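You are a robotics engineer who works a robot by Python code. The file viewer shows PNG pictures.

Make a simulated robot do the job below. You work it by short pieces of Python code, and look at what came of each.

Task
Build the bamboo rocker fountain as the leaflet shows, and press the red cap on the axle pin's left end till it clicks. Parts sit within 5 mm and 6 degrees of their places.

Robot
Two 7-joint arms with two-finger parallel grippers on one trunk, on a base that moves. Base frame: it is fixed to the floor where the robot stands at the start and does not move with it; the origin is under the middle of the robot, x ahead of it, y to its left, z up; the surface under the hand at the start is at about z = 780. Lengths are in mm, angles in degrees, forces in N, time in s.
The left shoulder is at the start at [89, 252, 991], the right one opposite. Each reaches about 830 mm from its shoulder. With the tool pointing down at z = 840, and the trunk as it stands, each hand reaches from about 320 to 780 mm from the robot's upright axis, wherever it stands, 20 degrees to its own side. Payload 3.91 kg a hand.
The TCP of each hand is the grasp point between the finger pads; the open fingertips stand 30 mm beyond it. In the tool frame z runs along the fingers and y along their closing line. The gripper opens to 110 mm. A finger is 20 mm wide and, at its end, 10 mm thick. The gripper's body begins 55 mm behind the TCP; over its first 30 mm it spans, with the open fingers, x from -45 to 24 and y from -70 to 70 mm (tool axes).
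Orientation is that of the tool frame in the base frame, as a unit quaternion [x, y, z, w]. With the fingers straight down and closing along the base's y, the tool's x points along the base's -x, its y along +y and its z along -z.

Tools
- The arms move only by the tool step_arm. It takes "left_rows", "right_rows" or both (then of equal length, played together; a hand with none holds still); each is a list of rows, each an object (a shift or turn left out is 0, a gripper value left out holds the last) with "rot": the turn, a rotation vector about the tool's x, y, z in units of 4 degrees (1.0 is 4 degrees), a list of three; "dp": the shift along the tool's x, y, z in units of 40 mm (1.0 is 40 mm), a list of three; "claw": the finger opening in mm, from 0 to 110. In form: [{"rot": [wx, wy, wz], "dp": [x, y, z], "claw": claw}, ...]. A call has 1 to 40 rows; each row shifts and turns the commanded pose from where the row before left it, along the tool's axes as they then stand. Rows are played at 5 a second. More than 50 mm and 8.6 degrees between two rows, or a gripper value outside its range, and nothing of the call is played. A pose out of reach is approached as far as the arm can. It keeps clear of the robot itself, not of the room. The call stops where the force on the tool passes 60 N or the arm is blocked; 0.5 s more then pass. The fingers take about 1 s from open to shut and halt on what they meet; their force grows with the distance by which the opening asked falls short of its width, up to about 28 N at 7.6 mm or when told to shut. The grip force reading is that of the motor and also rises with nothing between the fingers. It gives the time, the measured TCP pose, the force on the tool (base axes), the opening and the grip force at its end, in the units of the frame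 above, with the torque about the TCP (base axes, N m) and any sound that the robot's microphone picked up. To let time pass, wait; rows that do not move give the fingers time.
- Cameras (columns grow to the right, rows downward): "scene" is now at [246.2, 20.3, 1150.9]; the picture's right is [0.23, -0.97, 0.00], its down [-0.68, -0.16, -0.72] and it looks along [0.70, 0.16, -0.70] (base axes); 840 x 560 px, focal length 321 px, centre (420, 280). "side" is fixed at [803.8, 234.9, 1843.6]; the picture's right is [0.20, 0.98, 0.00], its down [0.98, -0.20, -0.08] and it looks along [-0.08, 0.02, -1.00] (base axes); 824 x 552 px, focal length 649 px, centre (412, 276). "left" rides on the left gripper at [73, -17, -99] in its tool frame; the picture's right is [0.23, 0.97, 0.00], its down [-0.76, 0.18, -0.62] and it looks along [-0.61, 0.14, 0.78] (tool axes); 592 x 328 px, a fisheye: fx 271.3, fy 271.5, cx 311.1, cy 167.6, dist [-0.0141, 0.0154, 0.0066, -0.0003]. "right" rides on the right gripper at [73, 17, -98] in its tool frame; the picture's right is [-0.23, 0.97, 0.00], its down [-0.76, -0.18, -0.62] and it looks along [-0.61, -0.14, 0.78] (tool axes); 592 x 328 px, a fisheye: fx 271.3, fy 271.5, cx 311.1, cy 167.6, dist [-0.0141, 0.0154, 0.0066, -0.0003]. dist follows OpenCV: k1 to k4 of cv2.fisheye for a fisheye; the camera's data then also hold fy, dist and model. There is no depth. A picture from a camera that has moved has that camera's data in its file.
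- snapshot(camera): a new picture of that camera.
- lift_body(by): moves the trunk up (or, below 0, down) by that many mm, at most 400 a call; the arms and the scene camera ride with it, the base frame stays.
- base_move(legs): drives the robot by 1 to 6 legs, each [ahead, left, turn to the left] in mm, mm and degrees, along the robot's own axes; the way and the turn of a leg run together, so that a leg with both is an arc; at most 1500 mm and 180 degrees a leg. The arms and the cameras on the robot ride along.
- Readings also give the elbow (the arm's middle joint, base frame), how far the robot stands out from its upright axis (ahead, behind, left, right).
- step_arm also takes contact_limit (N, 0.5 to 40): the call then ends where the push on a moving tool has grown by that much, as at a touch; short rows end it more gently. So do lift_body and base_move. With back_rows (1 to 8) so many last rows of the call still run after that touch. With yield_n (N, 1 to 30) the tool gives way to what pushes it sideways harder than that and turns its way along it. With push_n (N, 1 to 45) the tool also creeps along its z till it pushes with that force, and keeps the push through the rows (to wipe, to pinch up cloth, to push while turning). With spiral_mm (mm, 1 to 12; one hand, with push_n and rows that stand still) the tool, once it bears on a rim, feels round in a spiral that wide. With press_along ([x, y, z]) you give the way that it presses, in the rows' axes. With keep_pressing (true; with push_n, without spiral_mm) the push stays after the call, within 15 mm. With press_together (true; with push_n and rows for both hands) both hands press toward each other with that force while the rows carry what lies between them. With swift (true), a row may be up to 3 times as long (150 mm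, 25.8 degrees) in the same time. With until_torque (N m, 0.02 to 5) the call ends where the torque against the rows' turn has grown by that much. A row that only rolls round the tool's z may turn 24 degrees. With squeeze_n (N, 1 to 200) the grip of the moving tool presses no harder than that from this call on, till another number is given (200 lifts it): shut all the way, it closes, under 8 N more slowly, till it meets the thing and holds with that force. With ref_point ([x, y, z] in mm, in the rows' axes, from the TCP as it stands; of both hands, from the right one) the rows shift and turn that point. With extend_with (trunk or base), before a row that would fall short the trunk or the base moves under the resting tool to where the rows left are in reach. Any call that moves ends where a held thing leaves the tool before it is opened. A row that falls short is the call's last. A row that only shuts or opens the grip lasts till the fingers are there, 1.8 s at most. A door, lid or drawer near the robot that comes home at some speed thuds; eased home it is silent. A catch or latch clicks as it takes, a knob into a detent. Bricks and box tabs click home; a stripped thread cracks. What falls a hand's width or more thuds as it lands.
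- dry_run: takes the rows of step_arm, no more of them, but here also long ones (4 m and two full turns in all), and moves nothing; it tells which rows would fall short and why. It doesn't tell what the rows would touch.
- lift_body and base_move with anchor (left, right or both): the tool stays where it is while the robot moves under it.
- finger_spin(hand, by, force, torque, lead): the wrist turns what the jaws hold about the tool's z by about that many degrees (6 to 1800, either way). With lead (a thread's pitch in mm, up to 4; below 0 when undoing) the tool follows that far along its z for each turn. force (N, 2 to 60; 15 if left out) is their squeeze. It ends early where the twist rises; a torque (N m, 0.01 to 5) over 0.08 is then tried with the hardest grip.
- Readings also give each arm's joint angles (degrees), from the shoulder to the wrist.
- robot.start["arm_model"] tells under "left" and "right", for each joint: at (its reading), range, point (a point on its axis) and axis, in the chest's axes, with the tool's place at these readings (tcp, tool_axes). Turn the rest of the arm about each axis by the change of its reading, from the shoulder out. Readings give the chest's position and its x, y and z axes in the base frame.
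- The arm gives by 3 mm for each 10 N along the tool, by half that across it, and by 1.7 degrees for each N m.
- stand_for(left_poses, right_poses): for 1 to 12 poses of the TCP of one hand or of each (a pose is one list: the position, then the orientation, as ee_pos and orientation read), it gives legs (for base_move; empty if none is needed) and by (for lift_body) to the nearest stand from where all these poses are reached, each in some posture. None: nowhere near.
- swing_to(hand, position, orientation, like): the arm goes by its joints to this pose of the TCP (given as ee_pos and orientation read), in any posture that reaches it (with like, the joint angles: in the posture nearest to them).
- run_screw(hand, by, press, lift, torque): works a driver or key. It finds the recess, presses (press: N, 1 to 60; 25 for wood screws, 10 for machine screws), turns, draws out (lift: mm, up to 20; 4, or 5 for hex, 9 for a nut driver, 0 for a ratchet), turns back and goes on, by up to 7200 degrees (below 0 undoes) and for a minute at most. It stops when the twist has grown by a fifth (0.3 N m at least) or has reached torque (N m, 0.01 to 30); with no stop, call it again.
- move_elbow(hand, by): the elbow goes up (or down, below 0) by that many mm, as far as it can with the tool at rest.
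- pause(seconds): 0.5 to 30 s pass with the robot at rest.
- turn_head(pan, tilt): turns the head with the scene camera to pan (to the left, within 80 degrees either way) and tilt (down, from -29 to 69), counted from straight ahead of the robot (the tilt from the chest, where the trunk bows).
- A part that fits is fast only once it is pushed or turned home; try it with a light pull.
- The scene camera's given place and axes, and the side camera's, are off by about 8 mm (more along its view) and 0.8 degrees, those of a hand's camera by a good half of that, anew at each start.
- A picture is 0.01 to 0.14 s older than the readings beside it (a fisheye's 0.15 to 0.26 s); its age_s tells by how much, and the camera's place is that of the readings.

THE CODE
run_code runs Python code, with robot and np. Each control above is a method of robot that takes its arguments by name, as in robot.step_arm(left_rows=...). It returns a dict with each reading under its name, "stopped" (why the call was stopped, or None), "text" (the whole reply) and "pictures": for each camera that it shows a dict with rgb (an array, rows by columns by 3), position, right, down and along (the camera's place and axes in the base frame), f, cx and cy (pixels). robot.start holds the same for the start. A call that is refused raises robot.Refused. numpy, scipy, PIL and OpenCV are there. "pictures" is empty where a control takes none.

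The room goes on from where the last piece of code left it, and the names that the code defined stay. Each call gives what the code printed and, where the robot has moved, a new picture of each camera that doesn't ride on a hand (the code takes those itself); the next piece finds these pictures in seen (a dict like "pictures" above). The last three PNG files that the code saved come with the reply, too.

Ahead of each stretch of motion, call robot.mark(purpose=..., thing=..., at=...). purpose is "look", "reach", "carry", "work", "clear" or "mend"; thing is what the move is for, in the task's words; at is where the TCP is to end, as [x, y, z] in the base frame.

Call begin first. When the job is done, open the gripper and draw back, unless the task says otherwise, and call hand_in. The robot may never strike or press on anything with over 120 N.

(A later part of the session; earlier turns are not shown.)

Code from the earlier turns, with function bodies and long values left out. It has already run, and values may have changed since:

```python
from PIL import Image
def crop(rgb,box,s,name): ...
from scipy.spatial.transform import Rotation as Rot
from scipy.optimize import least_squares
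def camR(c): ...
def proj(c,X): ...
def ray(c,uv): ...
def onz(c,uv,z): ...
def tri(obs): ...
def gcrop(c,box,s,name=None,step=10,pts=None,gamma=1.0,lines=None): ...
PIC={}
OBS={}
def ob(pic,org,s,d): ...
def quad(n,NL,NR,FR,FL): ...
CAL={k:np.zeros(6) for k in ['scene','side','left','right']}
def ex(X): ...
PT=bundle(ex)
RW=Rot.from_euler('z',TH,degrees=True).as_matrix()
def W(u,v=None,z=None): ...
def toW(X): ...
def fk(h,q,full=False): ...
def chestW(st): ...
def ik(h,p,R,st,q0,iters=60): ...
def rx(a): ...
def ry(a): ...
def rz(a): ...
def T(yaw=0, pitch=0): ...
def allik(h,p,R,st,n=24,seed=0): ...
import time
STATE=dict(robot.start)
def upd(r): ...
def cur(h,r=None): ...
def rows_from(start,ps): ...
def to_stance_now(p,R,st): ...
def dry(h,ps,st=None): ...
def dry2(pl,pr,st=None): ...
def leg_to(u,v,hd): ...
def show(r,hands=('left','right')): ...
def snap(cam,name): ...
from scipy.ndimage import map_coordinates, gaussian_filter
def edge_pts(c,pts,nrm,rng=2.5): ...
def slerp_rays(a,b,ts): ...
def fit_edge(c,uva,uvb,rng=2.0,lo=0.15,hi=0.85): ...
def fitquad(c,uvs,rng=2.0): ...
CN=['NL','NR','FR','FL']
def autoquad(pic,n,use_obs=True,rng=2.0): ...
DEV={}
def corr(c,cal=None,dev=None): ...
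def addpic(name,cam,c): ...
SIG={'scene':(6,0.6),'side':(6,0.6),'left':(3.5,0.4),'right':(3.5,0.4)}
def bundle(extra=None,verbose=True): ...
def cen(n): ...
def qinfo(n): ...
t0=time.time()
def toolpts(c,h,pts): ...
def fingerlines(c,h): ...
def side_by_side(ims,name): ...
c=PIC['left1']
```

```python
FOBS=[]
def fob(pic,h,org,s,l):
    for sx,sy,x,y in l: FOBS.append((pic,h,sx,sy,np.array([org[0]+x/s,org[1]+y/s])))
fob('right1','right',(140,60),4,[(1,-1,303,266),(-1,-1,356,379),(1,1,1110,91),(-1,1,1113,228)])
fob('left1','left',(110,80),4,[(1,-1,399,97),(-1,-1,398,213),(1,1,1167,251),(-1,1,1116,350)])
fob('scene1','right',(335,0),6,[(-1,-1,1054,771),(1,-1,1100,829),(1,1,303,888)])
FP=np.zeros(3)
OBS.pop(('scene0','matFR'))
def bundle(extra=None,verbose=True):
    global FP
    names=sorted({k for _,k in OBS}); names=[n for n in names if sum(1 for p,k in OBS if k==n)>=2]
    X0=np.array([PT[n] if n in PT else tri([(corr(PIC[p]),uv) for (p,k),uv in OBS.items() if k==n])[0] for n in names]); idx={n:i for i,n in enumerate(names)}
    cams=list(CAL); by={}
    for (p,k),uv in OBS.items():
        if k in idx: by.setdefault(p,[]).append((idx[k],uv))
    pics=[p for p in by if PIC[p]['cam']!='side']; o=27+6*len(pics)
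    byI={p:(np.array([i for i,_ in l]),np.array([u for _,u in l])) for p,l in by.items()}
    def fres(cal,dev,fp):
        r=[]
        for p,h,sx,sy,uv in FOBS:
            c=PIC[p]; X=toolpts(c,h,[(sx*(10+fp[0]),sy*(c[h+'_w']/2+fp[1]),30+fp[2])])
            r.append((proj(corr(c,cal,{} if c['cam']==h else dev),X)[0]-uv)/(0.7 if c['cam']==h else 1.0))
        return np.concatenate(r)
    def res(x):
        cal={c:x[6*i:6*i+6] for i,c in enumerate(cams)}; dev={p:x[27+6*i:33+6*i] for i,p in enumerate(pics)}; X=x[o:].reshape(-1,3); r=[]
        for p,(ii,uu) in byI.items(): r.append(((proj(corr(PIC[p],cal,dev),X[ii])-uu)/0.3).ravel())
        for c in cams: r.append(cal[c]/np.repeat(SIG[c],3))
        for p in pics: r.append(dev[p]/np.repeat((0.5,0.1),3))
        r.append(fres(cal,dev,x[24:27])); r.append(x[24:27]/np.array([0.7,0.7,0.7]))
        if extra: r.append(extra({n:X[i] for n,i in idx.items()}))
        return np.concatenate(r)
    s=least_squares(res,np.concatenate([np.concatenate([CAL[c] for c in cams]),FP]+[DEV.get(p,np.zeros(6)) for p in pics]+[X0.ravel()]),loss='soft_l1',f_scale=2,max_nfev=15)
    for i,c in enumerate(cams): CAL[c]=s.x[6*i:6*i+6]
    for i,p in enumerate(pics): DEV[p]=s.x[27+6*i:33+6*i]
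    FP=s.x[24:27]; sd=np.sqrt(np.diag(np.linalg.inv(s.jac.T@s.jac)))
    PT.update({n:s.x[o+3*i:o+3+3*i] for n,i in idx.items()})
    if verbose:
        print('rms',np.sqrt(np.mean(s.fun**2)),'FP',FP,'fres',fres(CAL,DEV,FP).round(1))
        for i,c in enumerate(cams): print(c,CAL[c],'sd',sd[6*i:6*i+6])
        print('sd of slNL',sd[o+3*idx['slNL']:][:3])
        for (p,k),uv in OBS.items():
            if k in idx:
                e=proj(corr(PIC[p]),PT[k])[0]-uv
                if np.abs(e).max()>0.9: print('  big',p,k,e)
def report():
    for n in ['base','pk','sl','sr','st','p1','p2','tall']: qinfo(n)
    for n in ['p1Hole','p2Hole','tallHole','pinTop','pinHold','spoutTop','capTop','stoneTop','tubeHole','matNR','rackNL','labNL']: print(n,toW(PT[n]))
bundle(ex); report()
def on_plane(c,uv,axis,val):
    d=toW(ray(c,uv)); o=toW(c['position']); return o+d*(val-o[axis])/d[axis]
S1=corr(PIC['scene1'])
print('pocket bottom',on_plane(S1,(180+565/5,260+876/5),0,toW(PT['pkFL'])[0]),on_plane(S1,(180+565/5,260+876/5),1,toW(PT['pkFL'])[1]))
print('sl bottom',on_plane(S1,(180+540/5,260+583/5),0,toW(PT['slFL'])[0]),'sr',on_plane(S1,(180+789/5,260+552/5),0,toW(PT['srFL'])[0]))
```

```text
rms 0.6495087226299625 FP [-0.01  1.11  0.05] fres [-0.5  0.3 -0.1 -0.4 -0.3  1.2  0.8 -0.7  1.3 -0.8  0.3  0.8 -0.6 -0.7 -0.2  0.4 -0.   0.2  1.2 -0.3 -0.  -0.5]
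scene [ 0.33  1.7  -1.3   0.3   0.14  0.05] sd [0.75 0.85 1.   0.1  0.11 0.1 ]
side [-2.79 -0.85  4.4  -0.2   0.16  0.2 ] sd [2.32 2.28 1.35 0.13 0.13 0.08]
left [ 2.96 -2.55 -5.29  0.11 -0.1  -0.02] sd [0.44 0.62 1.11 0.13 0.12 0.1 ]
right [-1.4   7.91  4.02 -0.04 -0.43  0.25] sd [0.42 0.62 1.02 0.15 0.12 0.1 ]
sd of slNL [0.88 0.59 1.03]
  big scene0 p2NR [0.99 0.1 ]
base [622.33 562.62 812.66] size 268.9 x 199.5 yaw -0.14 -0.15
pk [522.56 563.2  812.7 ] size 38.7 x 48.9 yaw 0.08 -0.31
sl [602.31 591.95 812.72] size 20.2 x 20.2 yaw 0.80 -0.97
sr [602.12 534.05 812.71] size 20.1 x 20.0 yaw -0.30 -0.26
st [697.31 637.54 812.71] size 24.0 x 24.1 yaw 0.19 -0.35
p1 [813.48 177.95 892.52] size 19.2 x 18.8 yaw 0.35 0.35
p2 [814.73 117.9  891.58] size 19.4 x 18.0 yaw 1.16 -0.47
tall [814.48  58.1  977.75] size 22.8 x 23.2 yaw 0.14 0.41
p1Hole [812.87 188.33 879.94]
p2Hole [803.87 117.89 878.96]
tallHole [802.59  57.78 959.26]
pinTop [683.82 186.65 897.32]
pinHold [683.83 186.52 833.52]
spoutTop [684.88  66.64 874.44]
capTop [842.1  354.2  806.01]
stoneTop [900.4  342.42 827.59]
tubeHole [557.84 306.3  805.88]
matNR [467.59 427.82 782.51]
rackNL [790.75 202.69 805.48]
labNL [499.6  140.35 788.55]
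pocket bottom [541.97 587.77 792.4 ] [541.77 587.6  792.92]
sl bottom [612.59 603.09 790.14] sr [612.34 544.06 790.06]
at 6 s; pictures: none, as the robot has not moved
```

```python
def lerp(a,b,t):
    return (a[0]*(1-t)+b[0]*t, a[1]@Rot.from_rotvec(t*Rot.from_matrix(a[1].T@b[1]).as_rotvec()).as_matrix(), a[2]*(1-t)+b[2]*t)
def ang(Ra,Rb): return np.degrees(Rot.from_matrix(Ra.T@Rb).magnitude())
def plan(start,wps,v=210,w=38,blend=35,acc=0.5,N=None):
    K=[(np.array(start[0],float),start[1],start[2])]
    for q in wps: K.append((np.array(q[0],float),q[1],K[-1][2] if len(q)<3 or q[2] is None else q[2]))
    Ls=[max(np.linalg.norm(K[i+1][0]-K[i][0]),ang(K[i][1],K[i+1][1])*1.5,1e-6) for i in range(len(K)-1)]
    bl=[0]+[(wps[i][3] if len(wps[i])>3 else blend) for i in range(len(wps)-1)]+[0]
    D=[K[0]]
    for i in range(len(K)-1):
        a=min(bl[i]/Ls[i],0.5 if i<len(K)-2 else 0.9); b=1-min(bl[i+1]/Ls[i],0.5 if i>0 else 0.9)
        for t in np.linspace(a,b,40)[1:]: D.append(lerp(K[i],K[i+1],t))
        if i<len(K)-2:
            A=lerp(K[i],K[i+1],b); B=lerp(K[i+1],K[i+2],min(bl[i+1]/Ls[i+1],0.5 if i+1<len(K)-2 else 0.9))
            for t in np.linspace(0,1,20)[1:]: D.append(lerp(lerp(A,K[i+1],t),lerp(K[i+1],B,t),t))
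    c=np.concatenate([[0],np.cumsum([max(np.linalg.norm(D[i+1][0]-D[i][0])/v,ang(D[i][1],D[i+1][1])/w,abs(D[i+1][2]-D[i][2])/110,1e-9) for i in range(len(D)-1)])])
    Tc=c[-1]; ta=min(acc,Tc); n=max(int(np.ceil((Tc+ta)*5)),1) if N is None else N
    tt=np.arange(1,n+1)/n*(Tc+ta); s=np.where(tt<ta,tt**2/(2*ta),np.where(tt>Tc,Tc-(Tc+ta-tt)**2/(2*ta),tt-ta/2)); out=[]
    for x in s:
        i=min(max(np.searchsorted(c,x)-1,0),len(D)-2); out.append(lerp(D[i],D[i+1],float(np.clip((x-c[i])/(c[i+1]-c[i]),0,1))))
    out[-1]=K[-1]; return out
CLAW={'left':110.,'right':110.}; CMD={}
def start_of(h,usecmd=False):
    p,R=CMD[h] if usecmd and h in CMD else cur(h); return (p,R,CLAW[h])
def play(paths,usecmd=False,dryonly=False,**kw):
    n=max(len(p) for p in paths.values()); rows={}
    for h,ps in paths.items():
        ps=list(ps)+[ps[-1]]*(n-len(ps)); rows[h+'_rows']=rows_from(start_of(h,usecmd)[:2],ps)
        last=CLAW[h]
        for row in rows[h+'_rows']:
            if 'claw' in row:
                if abs(row['claw']-last)<1e-6: row.pop('claw')
                else: last=row['claw']
    if dryonly:
        r=robot.dry_run(**rows); print(n,'rows:',r['text'][:600]); return r
    r=upd(robot.step_arm(**rows,**kw))
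    for h,ps in paths.items():
        CLAW[h]=float(ps[-1][2]); CMD[h]=(ps[-1][0],ps[-1][1]); p,R=cur(h)
        print(h,'n',n,'err',p-ps[-1][0],'rot',np.degrees(Rot.from_matrix(R@ps[-1][1].T).as_rotvec()))
    show(r,tuple(paths)); return r
def go(h,wps,usecmd=False,dryonly=False,v=210,w=38,blend=35,acc=0.5,tail=(),**kw):
    ps=plan(start_of(h,usecmd),wps,v,w,blend,acc)
    for c in tail: ps.append((ps[-1][0],ps[-1][1],ps[-1][2] if c is None else c))
    return play({h:ps},usecmd,dryonly,**kw)
def mark(purpose,thing,at): robot.mark(purpose=purpose,thing=thing,at=[float(x) for x in W(at)])
G1=np.array([813.5,178,870.]); R1=T(0,12)
wps=[(G1+[-12,0,80],R1,46)]
go('right',wps,dryonly=True)
mark('reach','first short post',G1)
r=go('right',wps); print(r['pictures'].keys())
c=snap('right','right2'); gcrop(c,(130,0,480,260),4,'a.png',gamma=0.7,pts=proj(corr(c),list(PT.values())),lines=fingerlines(c,'right'))
```

```text
10 rows: every row is in reach
right n 10 err [-0.18 -2.14 -1.3 ] rot [ 0.09  0.05 -0.11]
t 8.3 stopped: None
right W [801.32 175.86 948.7 ] z [0.207, 0.001, -0.978] y [0.002, 1.0, 0.002] F [-0.4  0.5  0. ] Tq [-0.01 -0.   -0.01] w 46.3 gf 0.0 
   q [140.6, 46.4, -88.1, 81.2, -89.1, 94.2, -143.3] elbow [ 511.   18. 1057.]
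   right joints allow a turn about the tool's z of [310.0, -20.0]
dict_keys([])
at 8 s; pictures: scene, side, a.png
```

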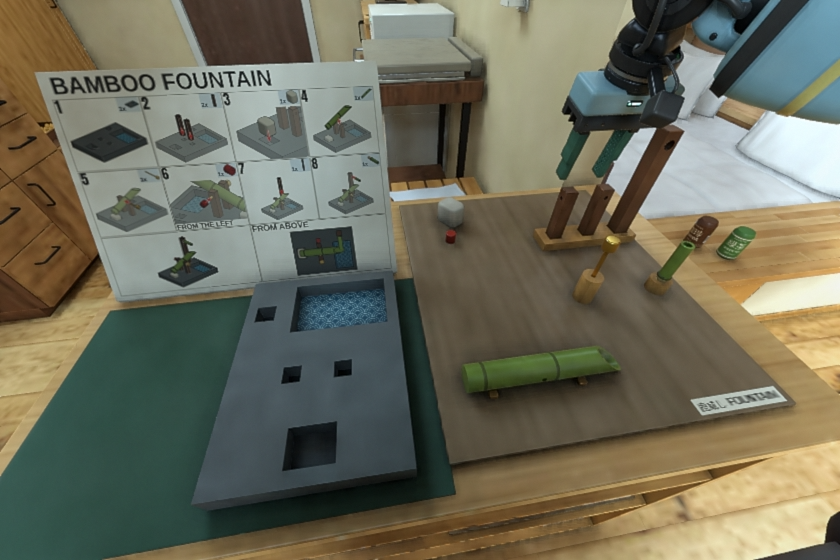

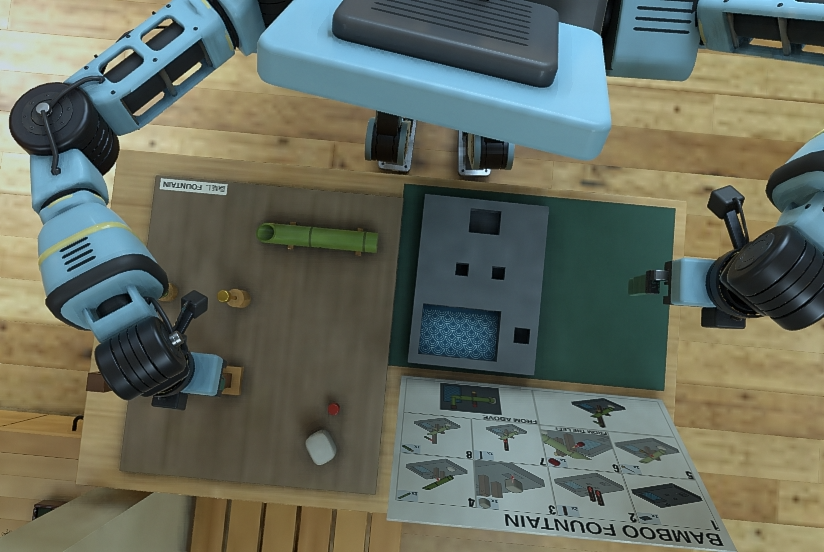

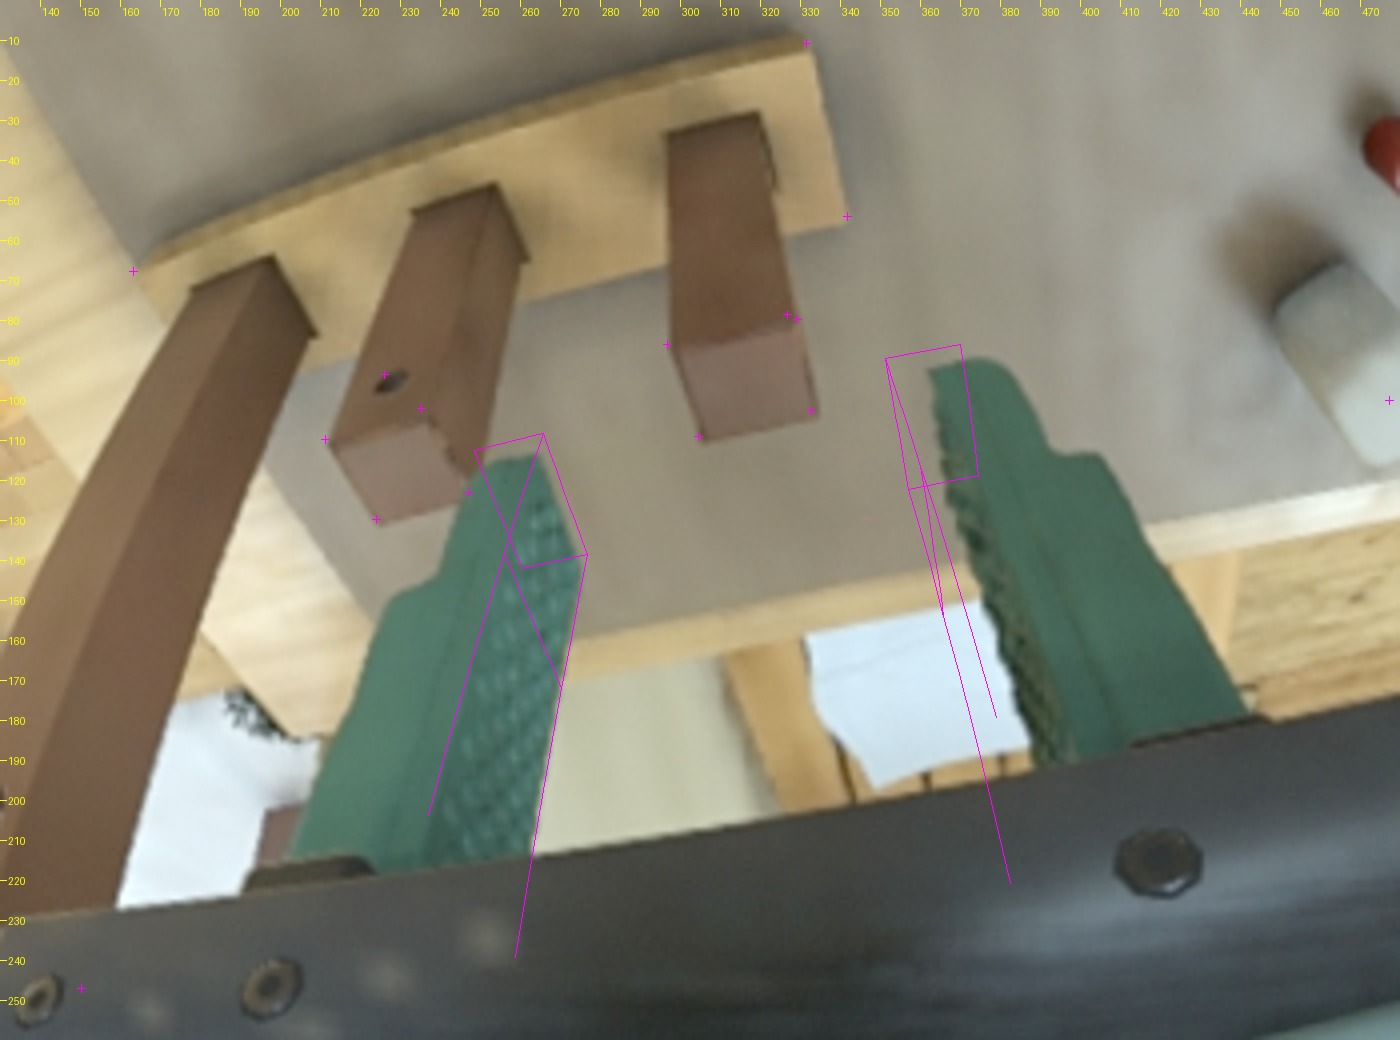

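```python
print(c['age_s'],c['right_pose'][0],c['right_w'])
c=snap('right','right2'); print(c['age_s'],c['right_pose'][0],c['right_w'],STATE['time'])
gcrop(c,(150,0,400,180),6,'a.png',gamma=0.7,pts=proj(corr(c),list(PT.values())),lines=fingerlines(c,'right'))
print(r['text'])
```

```text
0.206 [801.32 175.86 948.7 ] 46.3
0.206 [801.32 175.86 948.7 ] 46.3 8.3
time: 8.3
left_ee_pos: [829.4, 565.4, 1080.1]
left_orientation: [0.135, 0.991, 0.0, 0.0]
left_wrist_force: [0.1, -0.5, 0.7]
left_ft_torque: [0.01, -0.01, -0.06]
left_grip_width: 110.0
left_grip_force: 0.1
left_joint angles: [13.1, 138.8, 44.3, 96.1, 134.9, -94.0, 36.5]
left_elbow: [624.7, 790.4, 1227.4]
right_ee_pos: [817.3, -71.1, 948.7]
right_orientation: [0.151, 0.983, -0.015, 0.103]
right_wrist_force: [-0.2, 0.6, 0.0]
right_ft_torque: [-0.01, 0.0, -0.01]
right_grip_width: 46.3
right_grip_force: 0.0
right_joint angles: [140.6, 46.4, -88.1, 81.2, -89.1, 94.2, -143.3]
right_elbow: [493.4, -135.6, 1056.8]
right joints allow a turn about the tool's z of: [310.0, -20.0]
trunk travel left (down, up): [-250.0, 264.0]
robot x, y, heading: [300.9, 411.6, -15.7]
stands out: [662.0, 321.0, 537.0, 540.0]
chest position: [368.0, 390.2, 1005.3]
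chest axes: [[0.7785, -0.217, -0.5889], [0.2685, 0.9633, 0.0], [0.5673, -0.1581, 0.8082]]
head pan, tilt: [-9.9, 46.1]
at 8 s; pictures: a.png
```

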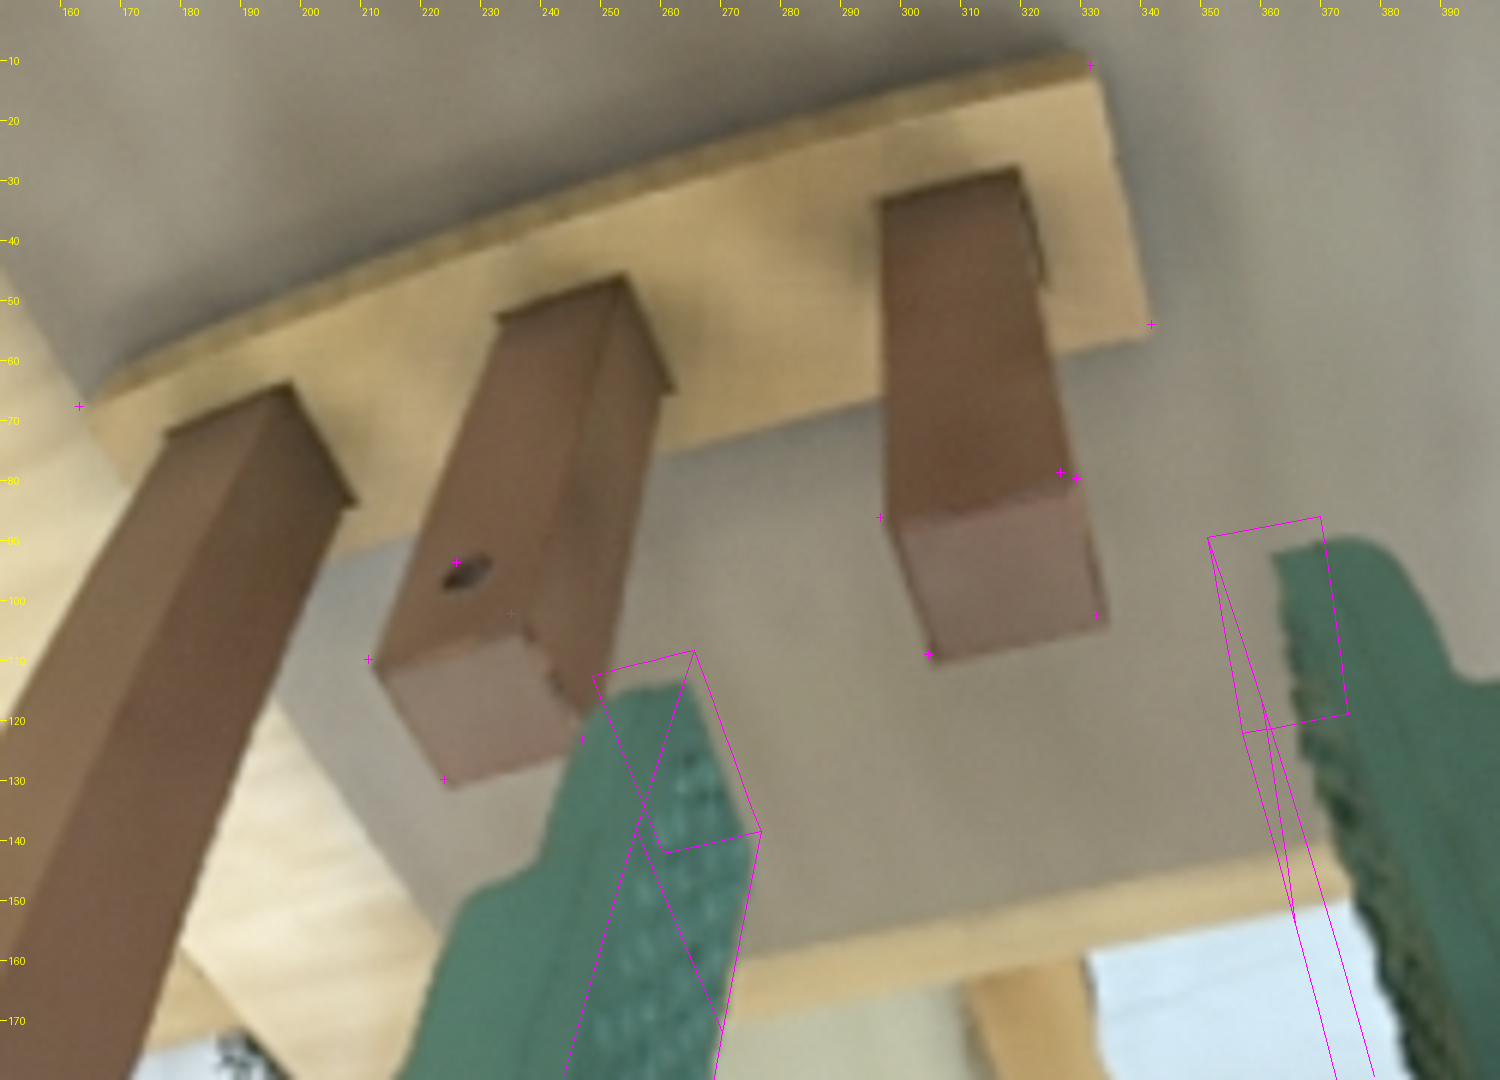

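```python
for n,c in PIC.items():
    if c['cam'] in('left','right'):
        p,R=c[c['cam']+'_pose']; Rc=R.T@RW.T@camR(c)
        print(n,R.T@(toW(c['position'])-p),Rot.from_matrix(Rc).as_euler('xyz',degrees=True),c['position'])
r=upd(robot.pause(seconds=0.5)); show(r,('right',))
c=snap('right','right2'); p,R=c['right_pose']; print(R.T@(toW(c['position'])-p),Rot.from_matrix(R.T@RW.T@camR(c)).as_euler('xyz',degrees=True),c['position'])
gcrop(c,(150,0,400,180),6,'a.png',gamma=0.7,pts=proj(corr(c),list(PT.values())),lines=fingerlines(c,'right'))
```

```text
right0 [ 74.1  18.8 -97.9] [-38.54   0.   103.17] [ 431.6  -69.9 1165.8]
left0 [ 74.43 -16.05 -99.  ] [-38.58  -0.04  76.84] [ 396.4  274.4 1179.2]
left1 [ 74.32 -16.79 -98.6 ] [-38.48  -0.07  76.87] [ 753.3  569.1 1178.8]
right1 [ 75.8   17.45 -95.95] [-38.55  -0.08 103.22] [ 693.9  226.  1165.2]
right2 [ 74.2   19.11 -98.46] [-38.63   0.03 103.15] [ 734.3  -25.1 1029.7]
t 8.8 stopped: None
right W [801.26 176.05 948.8 ] z [0.207, 0.001, -0.978] y [0.002, 1.0, 0.002] F [-0.7  1.3  0.1] Tq [0. 0. 0.] w 46.3 gf 0.0 
   q [140.6, 46.4, -88.1, 81.2, -89.1, 94.2, -143.3] elbow [ 511.   18. 1057.]
[ 74.29  19.08 -98.48] [-38.64   0.03 103.13] [ 734.2  -24.9 1029.8]
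at 9 s; pictures: scene, side, a.png
```

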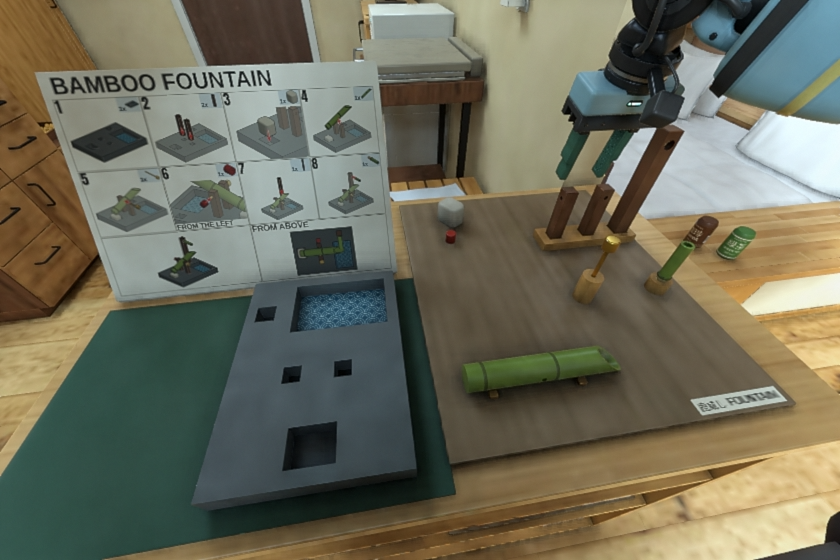

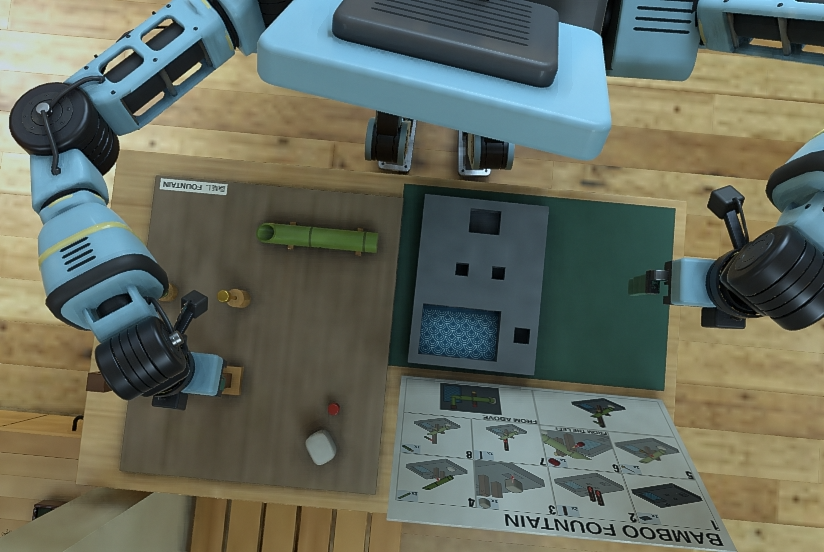

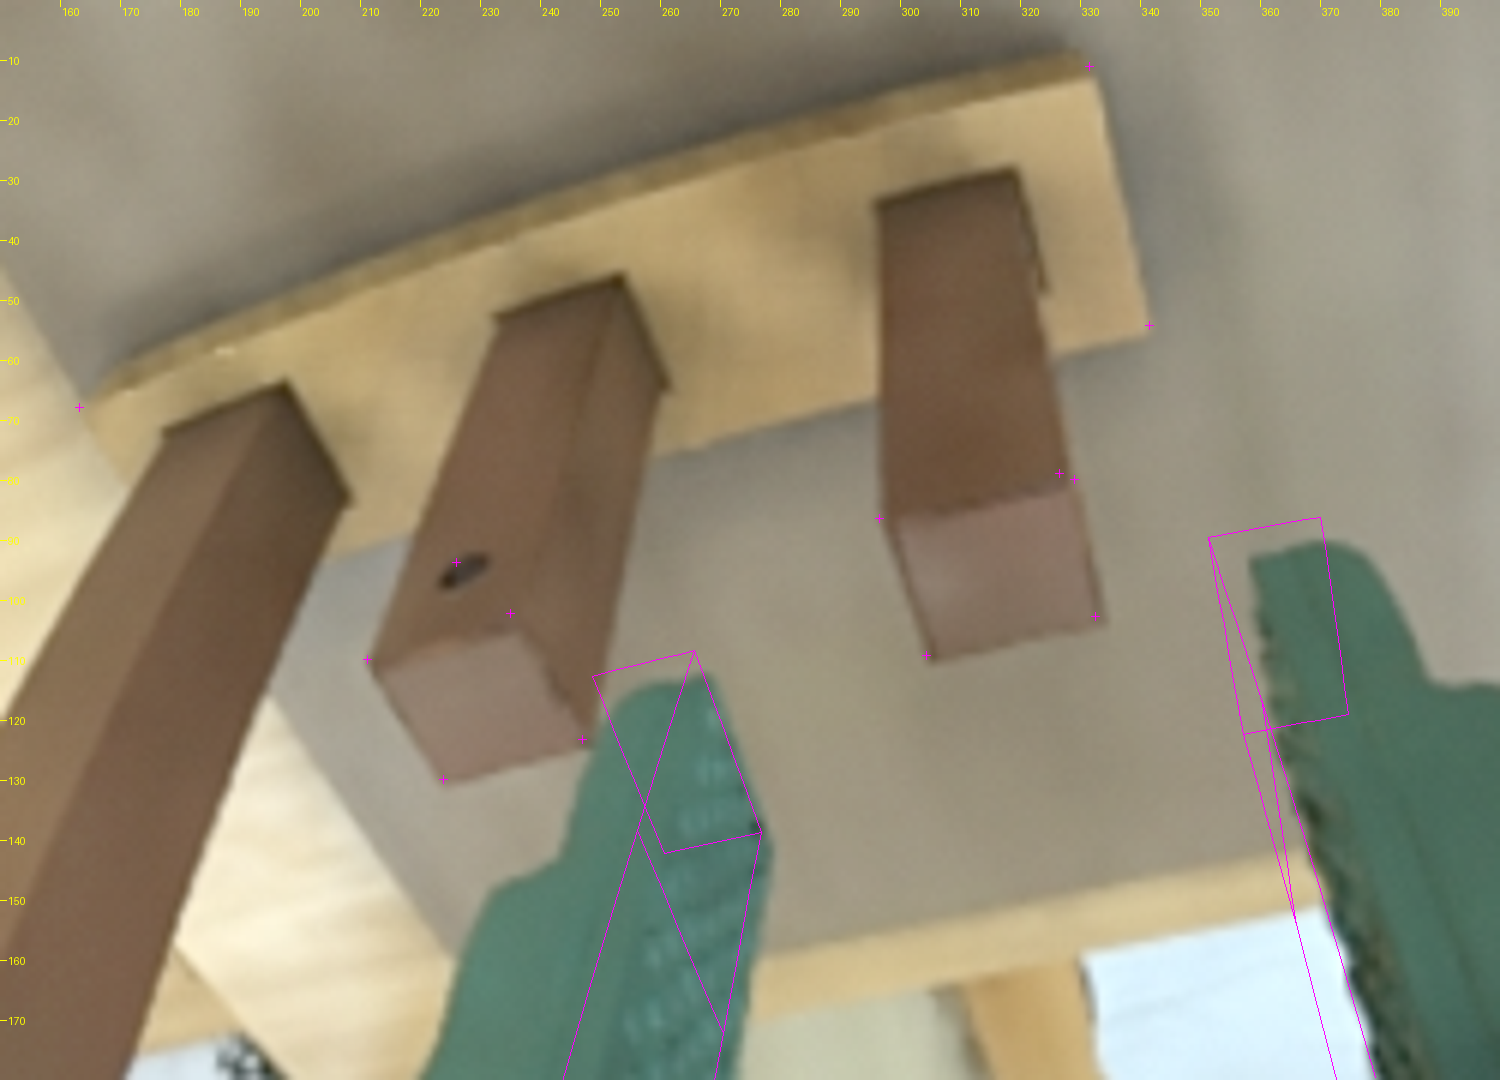

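```python
cl=snap('left','left2'); print(cl['position'],PIC['left1']['position'],cl['left_pose'][0],PIC['left1']['left_pose'][0])
print(np.degrees(Rot.from_matrix(camR(cl)@camR(PIC['left1']).T).as_rotvec()))
p,R=cl['left_pose']; print(R.T@(toW(cl['position'])-p),Rot.from_matrix(R.T@RW.T@camR(cl)).as_euler('xyz',degrees=True))
cs=snap('scene','scene2'); print(cs['position'],PIC['scene1']['position'])
gcrop(cs,(530,110,700,260),8,'a.png',gamma=0.7,pts=proj(corr(cs),list(PT.values())),lines=fingerlines(cs,'right'))
```

```text
[ 753.3  569.1 1178.8] [ 753.3  569.1 1178.8] [ 623.06  787.01 1080.1 ] [ 623.06  787.01 1080.2 ]
[0. 0. 0.]
[ 74.32 -16.79 -98.7 ] [-38.48  -0.07  76.87]
[ 529.9  330.2 1150.9] [ 530.6  330.  1148.3]
at 9 s; pictures: a.png
```

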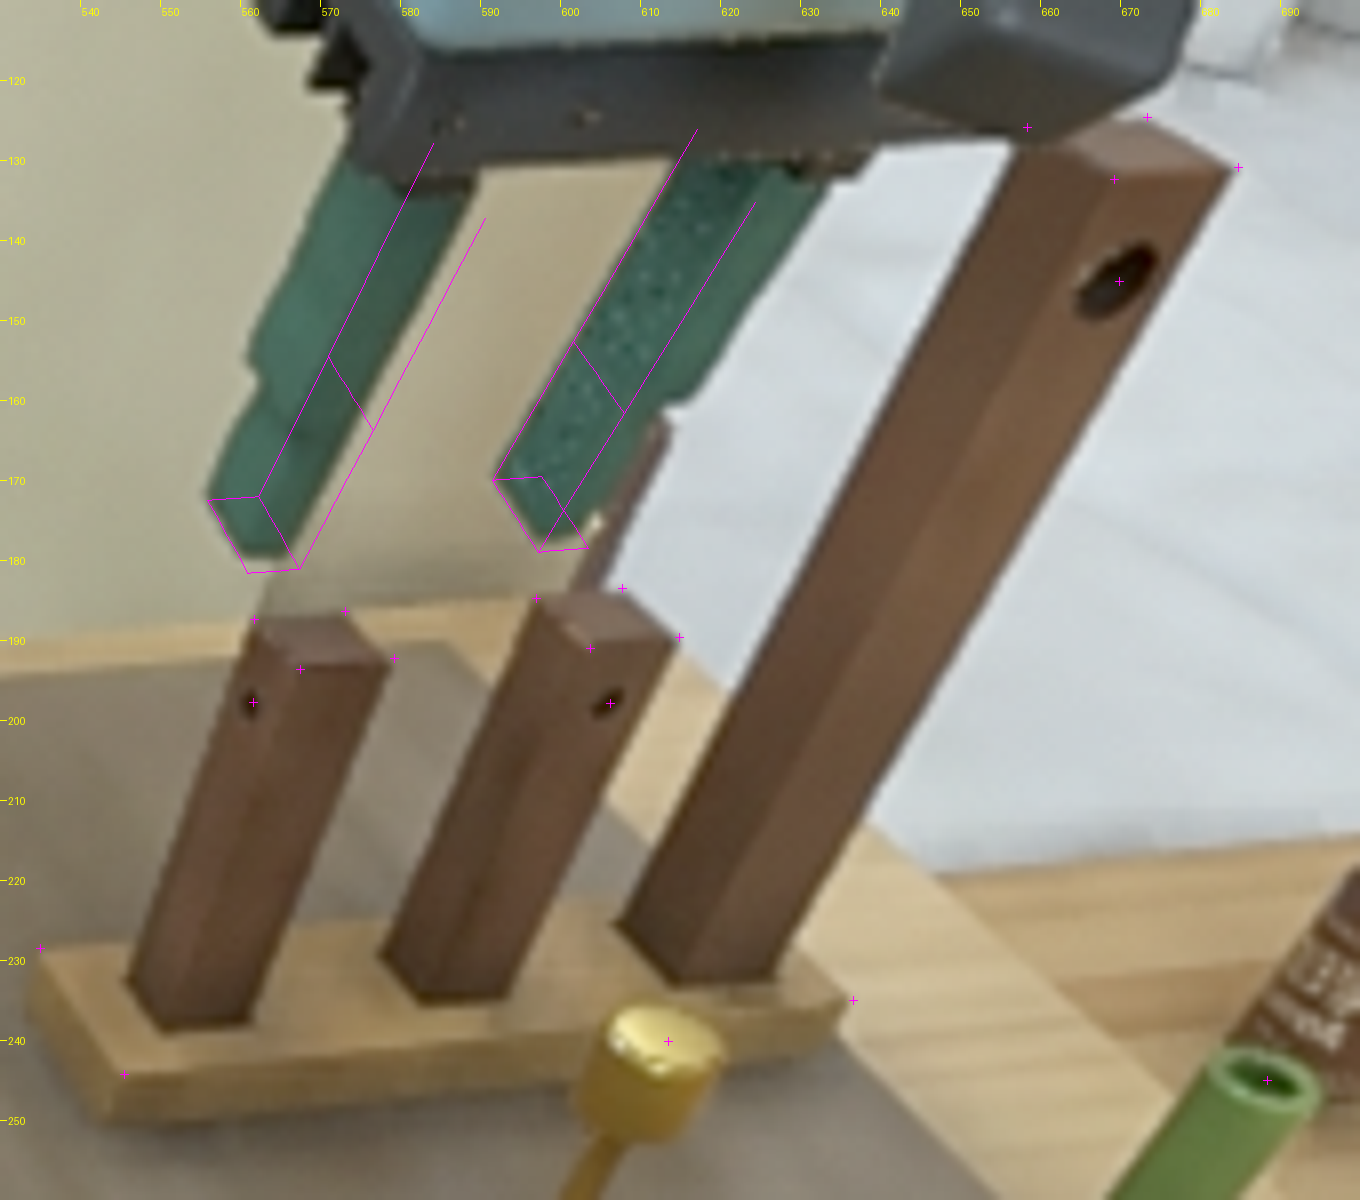

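```python
MP={'right':np.array([73.2,17.2,-98.5]),'left':np.array([73.2,-17.2,-98.5])}
MR={'right':Rot.from_euler('xyz',[-38.56,0,103.17],degrees=True).as_matrix(),'left':Rot.from_euler('xyz',[-38.56,0,76.83],degrees=True).as_matrix()}
def pose_from_cam(c):
    h=c['cam']; U,_,Vt=np.linalg.svd(camR(c)); R=RW.T@(U@Vt)@MR[h].T; return toW(c['position'])-R@MP[h],R
for i in '012':
    for h in ('left','right'):
        ps=pose_from_cam(PIC[h+i]); print(h,i,ps[0]-PIC[h+i][h+'_pose'][0])
        for k in ('left','right','scene','side'):
            if k+i in PIC: PIC[k+i][h+'_pose']=ps
HP={}
def hand(h,name=None):
    r=upd(robot.snapshot(camera=h)); c=addpic(name or '_'+h,h,r['pictures'][h]); HP[h]=pose_from_cam(c); c[h+'_pose']=HP[h]; c[h+'_w']=STATE[h+'_grip_width']; return c
def snap(cam,name):
    for h in ('left','right'):
        if h!=cam: hand(h)
    if cam in('left','right'): c=hand(cam,name)
    else: r=upd(robot.snapshot(camera=cam)); c=addpic(name,cam,r['pictures'][cam])
    for h in ('left','right'): c[h+'_pose']=HP[h]; c[h+'_w']=STATE[h+'_grip_width']
    DEV.pop(name,None); return c
ob('right2',(150,0),6,{**quad('p1',(1074,484),(884,521),(927,664),(1108,624)),'p2NR':(369,668),'p2FR':(443,786),'p2NL':(519,630),'p2Hole':(464,571),'rackNL':(1096,76),'rackFL':(1153,335)})
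fob('right2','right',(150,0),6,[(1,-1,710,672),(-1,-1,775,850),(1,1,1249,558)])
bundle(ex); report(); print(DEV)
```

```text
left 0 [-1.45  0.67  0.52]
right 0 [-1.38  1.26 -0.63]
left 1 [-1.21  0.17  0.  ]
right 1 [-2.66 -0.03 -2.56]
left 2 [-1.22  0.18  0.1 ]
right 2 [-0.93  1.95 -0.1 ]
rms 0.669809774736046 FP [-0.14  0.66  0.31] fres [-0.3 -0.4 -0.1 -1.3 -0.2  0.6  0.8 -1.6  1.1 -0.4  0.   1.  -0.4 -0.5 -0.   0.5  0.2  0.6  1.3 -0.   0.6 -0.  -0.   0.6  0.2  1.4 -0.1  0.2]
scene [ 0.67  4.74 -0.16  0.31  0.07  0.07] sd [0.72 0.85 0.92 0.1  0.1  0.1 ]
side [-1.61 -2.03  6.92 -0.21  0.11  0.18] sd [2.26 2.19 1.22 0.12 0.13 0.08]
left [ 3.06 -3.56 -4.31  0.24 -0.01  0.03] sd [0.42 0.62 0.96 0.13 0.11 0.09]
right [-2.3   4.3   5.72 -0.02 -0.34  0.27] sd [0.35 0.58 0.89 0.13 0.12 0.09]
sd of slNL [0.8  0.55 1.01]
  big scene0 p2NR [1.1  0.16]
base [621.03 562.81 809.66] size 269.0 x 199.6 yaw -0.12 -0.15
pk [521.23 563.35 809.71] size 38.7 x 48.9 yaw 0.09 -0.30
sl [600.99 592.13 809.73] size 20.2 x 20.2 yaw 0.81 -0.96
sr [600.81 534.19 809.71] size 20.1 x 20.0 yaw -0.28 -0.25
st [696.05 637.8  809.73] size 24.0 x 24.1 yaw 0.23 -0.35
p1 [812.34 177.98 889.19] size 19.4 x 19.7 yaw -0.49 0.68
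p2 [813.92 117.6  888.15] size 18.9 x 18.3 yaw 1.03 -2.13
tall [813.58  57.83 974.34] size 22.8 x 23.2 yaw 0.15 0.45
p1Hole [811.9  188.28 876.59]
p2Hole [803.15 117.91 875.4 ]
tallHole [801.69  57.53 955.84]
pinTop [682.77 186.48 893.97]
pinHold [682.78 186.38 830.13]
spoutTop [683.88  66.35 870.99]
capTop [841.05 354.32 802.63]
stoneTop [899.45 342.57 824.26]
tubeHole [556.53 306.05 802.81]
matNR [466.29 427.87 779.28]
rackNL [790.11 202.68 802.04]
labNL [498.34 140.02 785.45]
{'scene0': array([-0.11, -0.13,  0.07,  0.01, -0.05, -0.  ]), 'left0': array([-0.12, -0.36, -0.24,  0.05,  0.04,  0.06]), 'right0': array([-0.02,  0.14,  0.13, -0.01, -0.05,  0.01]), 'scene1': array([ 0.11,  0.17, -0.08, -0.  ,  0.05,  0.01]), 'right1': array([ 0.27,  0.31,  0.09, -0.1 ,  0.03,  0.05]), 'left1': array([-0.16,  0.02, -0.13,  0.01, -0.08, -0.06]), 'right2': array([-0.42, -0.29, -0.03,  0.09, -0.02, -0.05])}
at 9 s; pictures: none, as the robot has not moved
```

```python
def start_of(h,usecmd=False):
    if usecmd and h in CMD: p,R=CMD[h]
    else: hand(h); p,R=HP[h]
    return (p,R,CLAW[h])
def play(paths,usecmd=False,dryonly=False,**kw):
    n=max(len(p) for p in paths.values()); rows={}
    for h,ps in paths.items():
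        ps=list(ps)+[ps[-1]]*(n-len(ps)); rows[h+'_rows']=rows_from(start_of(h,usecmd)[:2],ps)
        last=CLAW[h]
        for row in rows[h+'_rows']:
            if np.abs(row['dp']).max()<1e-7 and np.abs(row['rot']).max()<1e-7: row['dp']=[0,0,0]; row['rot']=[0,0,0]
            if 'claw' in row:
                if abs(row['claw']-last)<1e-6: row.pop('claw')
                else: last=row['claw']
    if dryonly:
        r=robot.dry_run(**rows); print(n,'rows:',r['text'][:600]); return r
    r=upd(robot.step_arm(**rows,**kw))
    for h,ps in paths.items():
        CLAW[h]=float(ps[-1][2]); CMD[h]=(ps[-1][0],ps[-1][1]); hand(h); p,R=HP[h]
        print(h,'n',n,'at',p,'err',p-ps[-1][0],'rot',np.degrees(Rot.from_matrix(R@ps[-1][1].T).as_rotvec()),'reading-cam',cur(h)[0]-p)
    show(r,tuple(paths)); return r
G1=np.array([812.5,178,867.])
mark('reach','first short post',G1)
r=go('right',[(G1+[-1,0,45],R1,46),(G1,R1,46)],v=120,tail=[0,None])
c=snap('right','right3'); gcrop(c,(150,0,450,230),5,'a.png',gamma=0.7,pts=proj(corr(c),list(PT.values())),lines=fingerlines(c,'right'))
```

```text
right n 8 at [812.6  177.48 867.77] err [ 0.1  -0.52  0.77] rot [-0.53  0.04 -0.17] reading-cam [ 0.2  -0.13 -0.27]
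t 11.2 stopped: None
right W [812.79 177.35 867.5 ] z [0.206, -0.007, -0.978] y [0.003, 1.0, -0.007] F [-0.5 -0.4  0.1] Tq [-0.03 -0.01  0.  ] w 19.6 gf 27.9 
   q [133.6, 46.9, -91.7, 82.4, -93.0, 85.3, -142.4] elbow [ 513.   17. 1026.]
   right joints allow a turn about the tool's z of [310.0, -30.0]
at 11 s; pictures: scene, side, a.png
```

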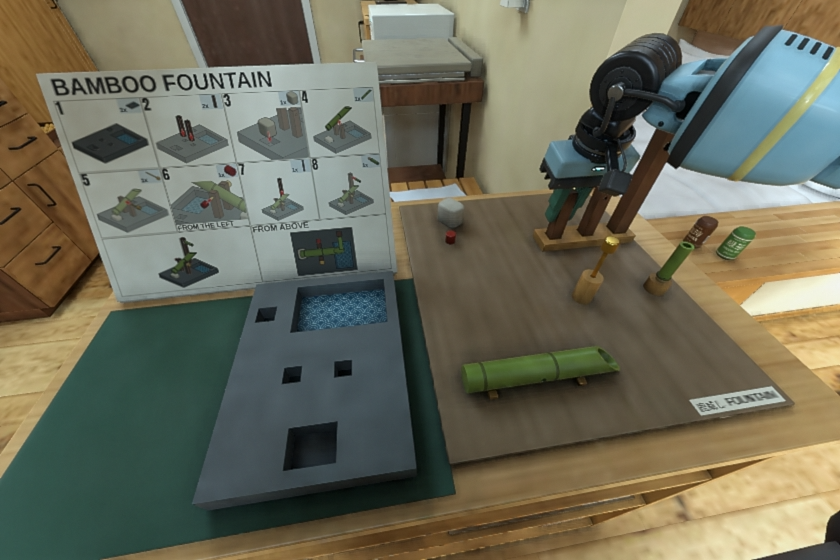

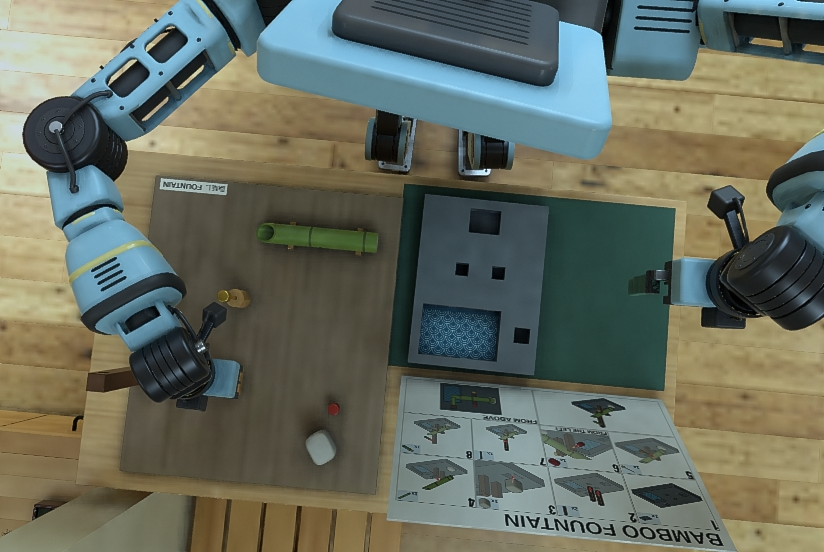

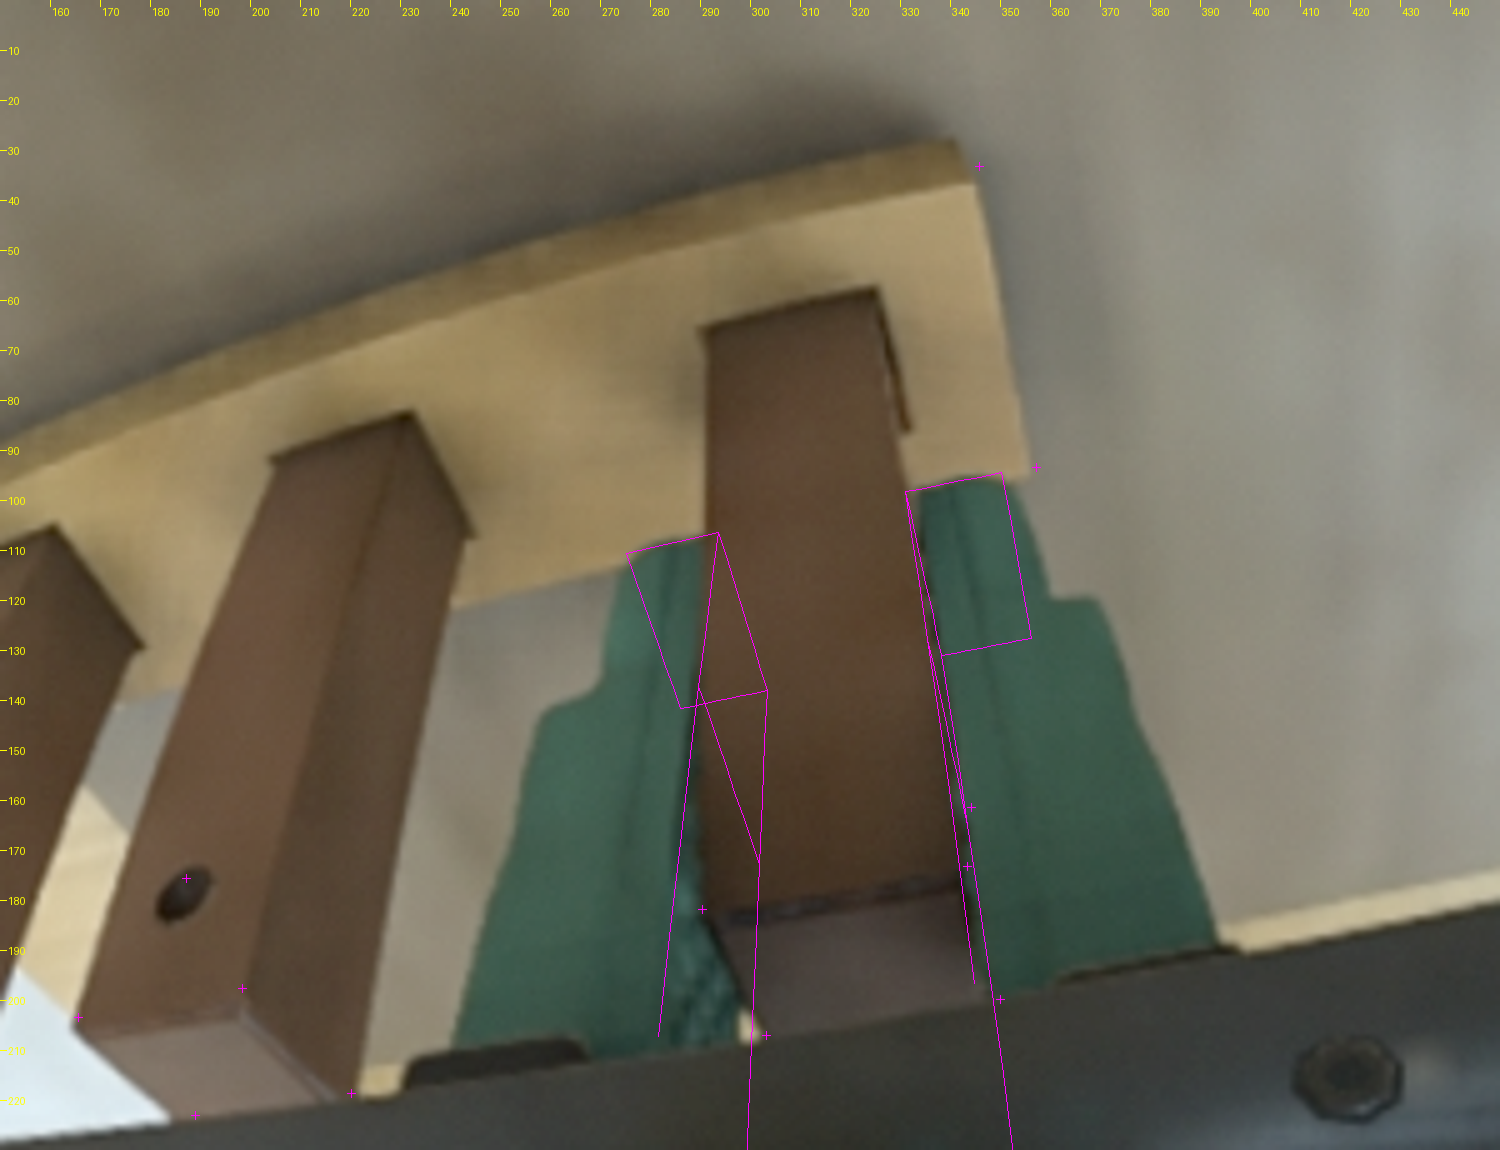

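```python
GP=HP['right']  # hand pose at the grasp
SL=np.array([601.0,592.1,0]); SR=np.array([600.8,534.2,0])
p0=GP[0]
wps=[(p0+[0,0,50],GP[1],0,15),(np.array([606,585,925.]),R1,0,20),(np.array([601.2,592.0,899.]),R1,0)]
go('right',wps,dryonly=True)
mark('carry','first short post',(601,592,870))
r=go('right',wps,tail=[None])
c=snap('right','right4'); cs=snap('scene','scene4')
gcrop(c,(190,0,450,200),6,'a.png',gamma=0.7,pts=proj(corr(c),list(PT.values())))
gcrop(cs,(220,250,400,440),6,'b.png',gamma=0.7,pts=proj(corr(cs),list(PT.values())))
```

```text
15 rows: every row is in reach
right n 16 at [598.69 592.61 900.96] err [-2.51  0.61  1.96] rot [0.28 0.08 0.12] reading-cam [ 1.1  -0.4   0.64]
t 14.7 stopped: None
right W [599.79 592.21 901.6 ] z [0.206, 0.01, -0.979] y [-0.005, 1.0, 0.009] F [ 0.3 -0.1 -0.3] Tq [-0.01  0.03 -0.01] w 19.6 gf 28.1 
   q [141.5, -1.9, -88.6, 94.4, -86.5, 91.0, -82.0] elbow [ 578.  279. 1082.]
   right joints allow a turn about the tool's z of [260.0, -90.0]
at 15 s; pictures: scene, side, a.png, b.png
```

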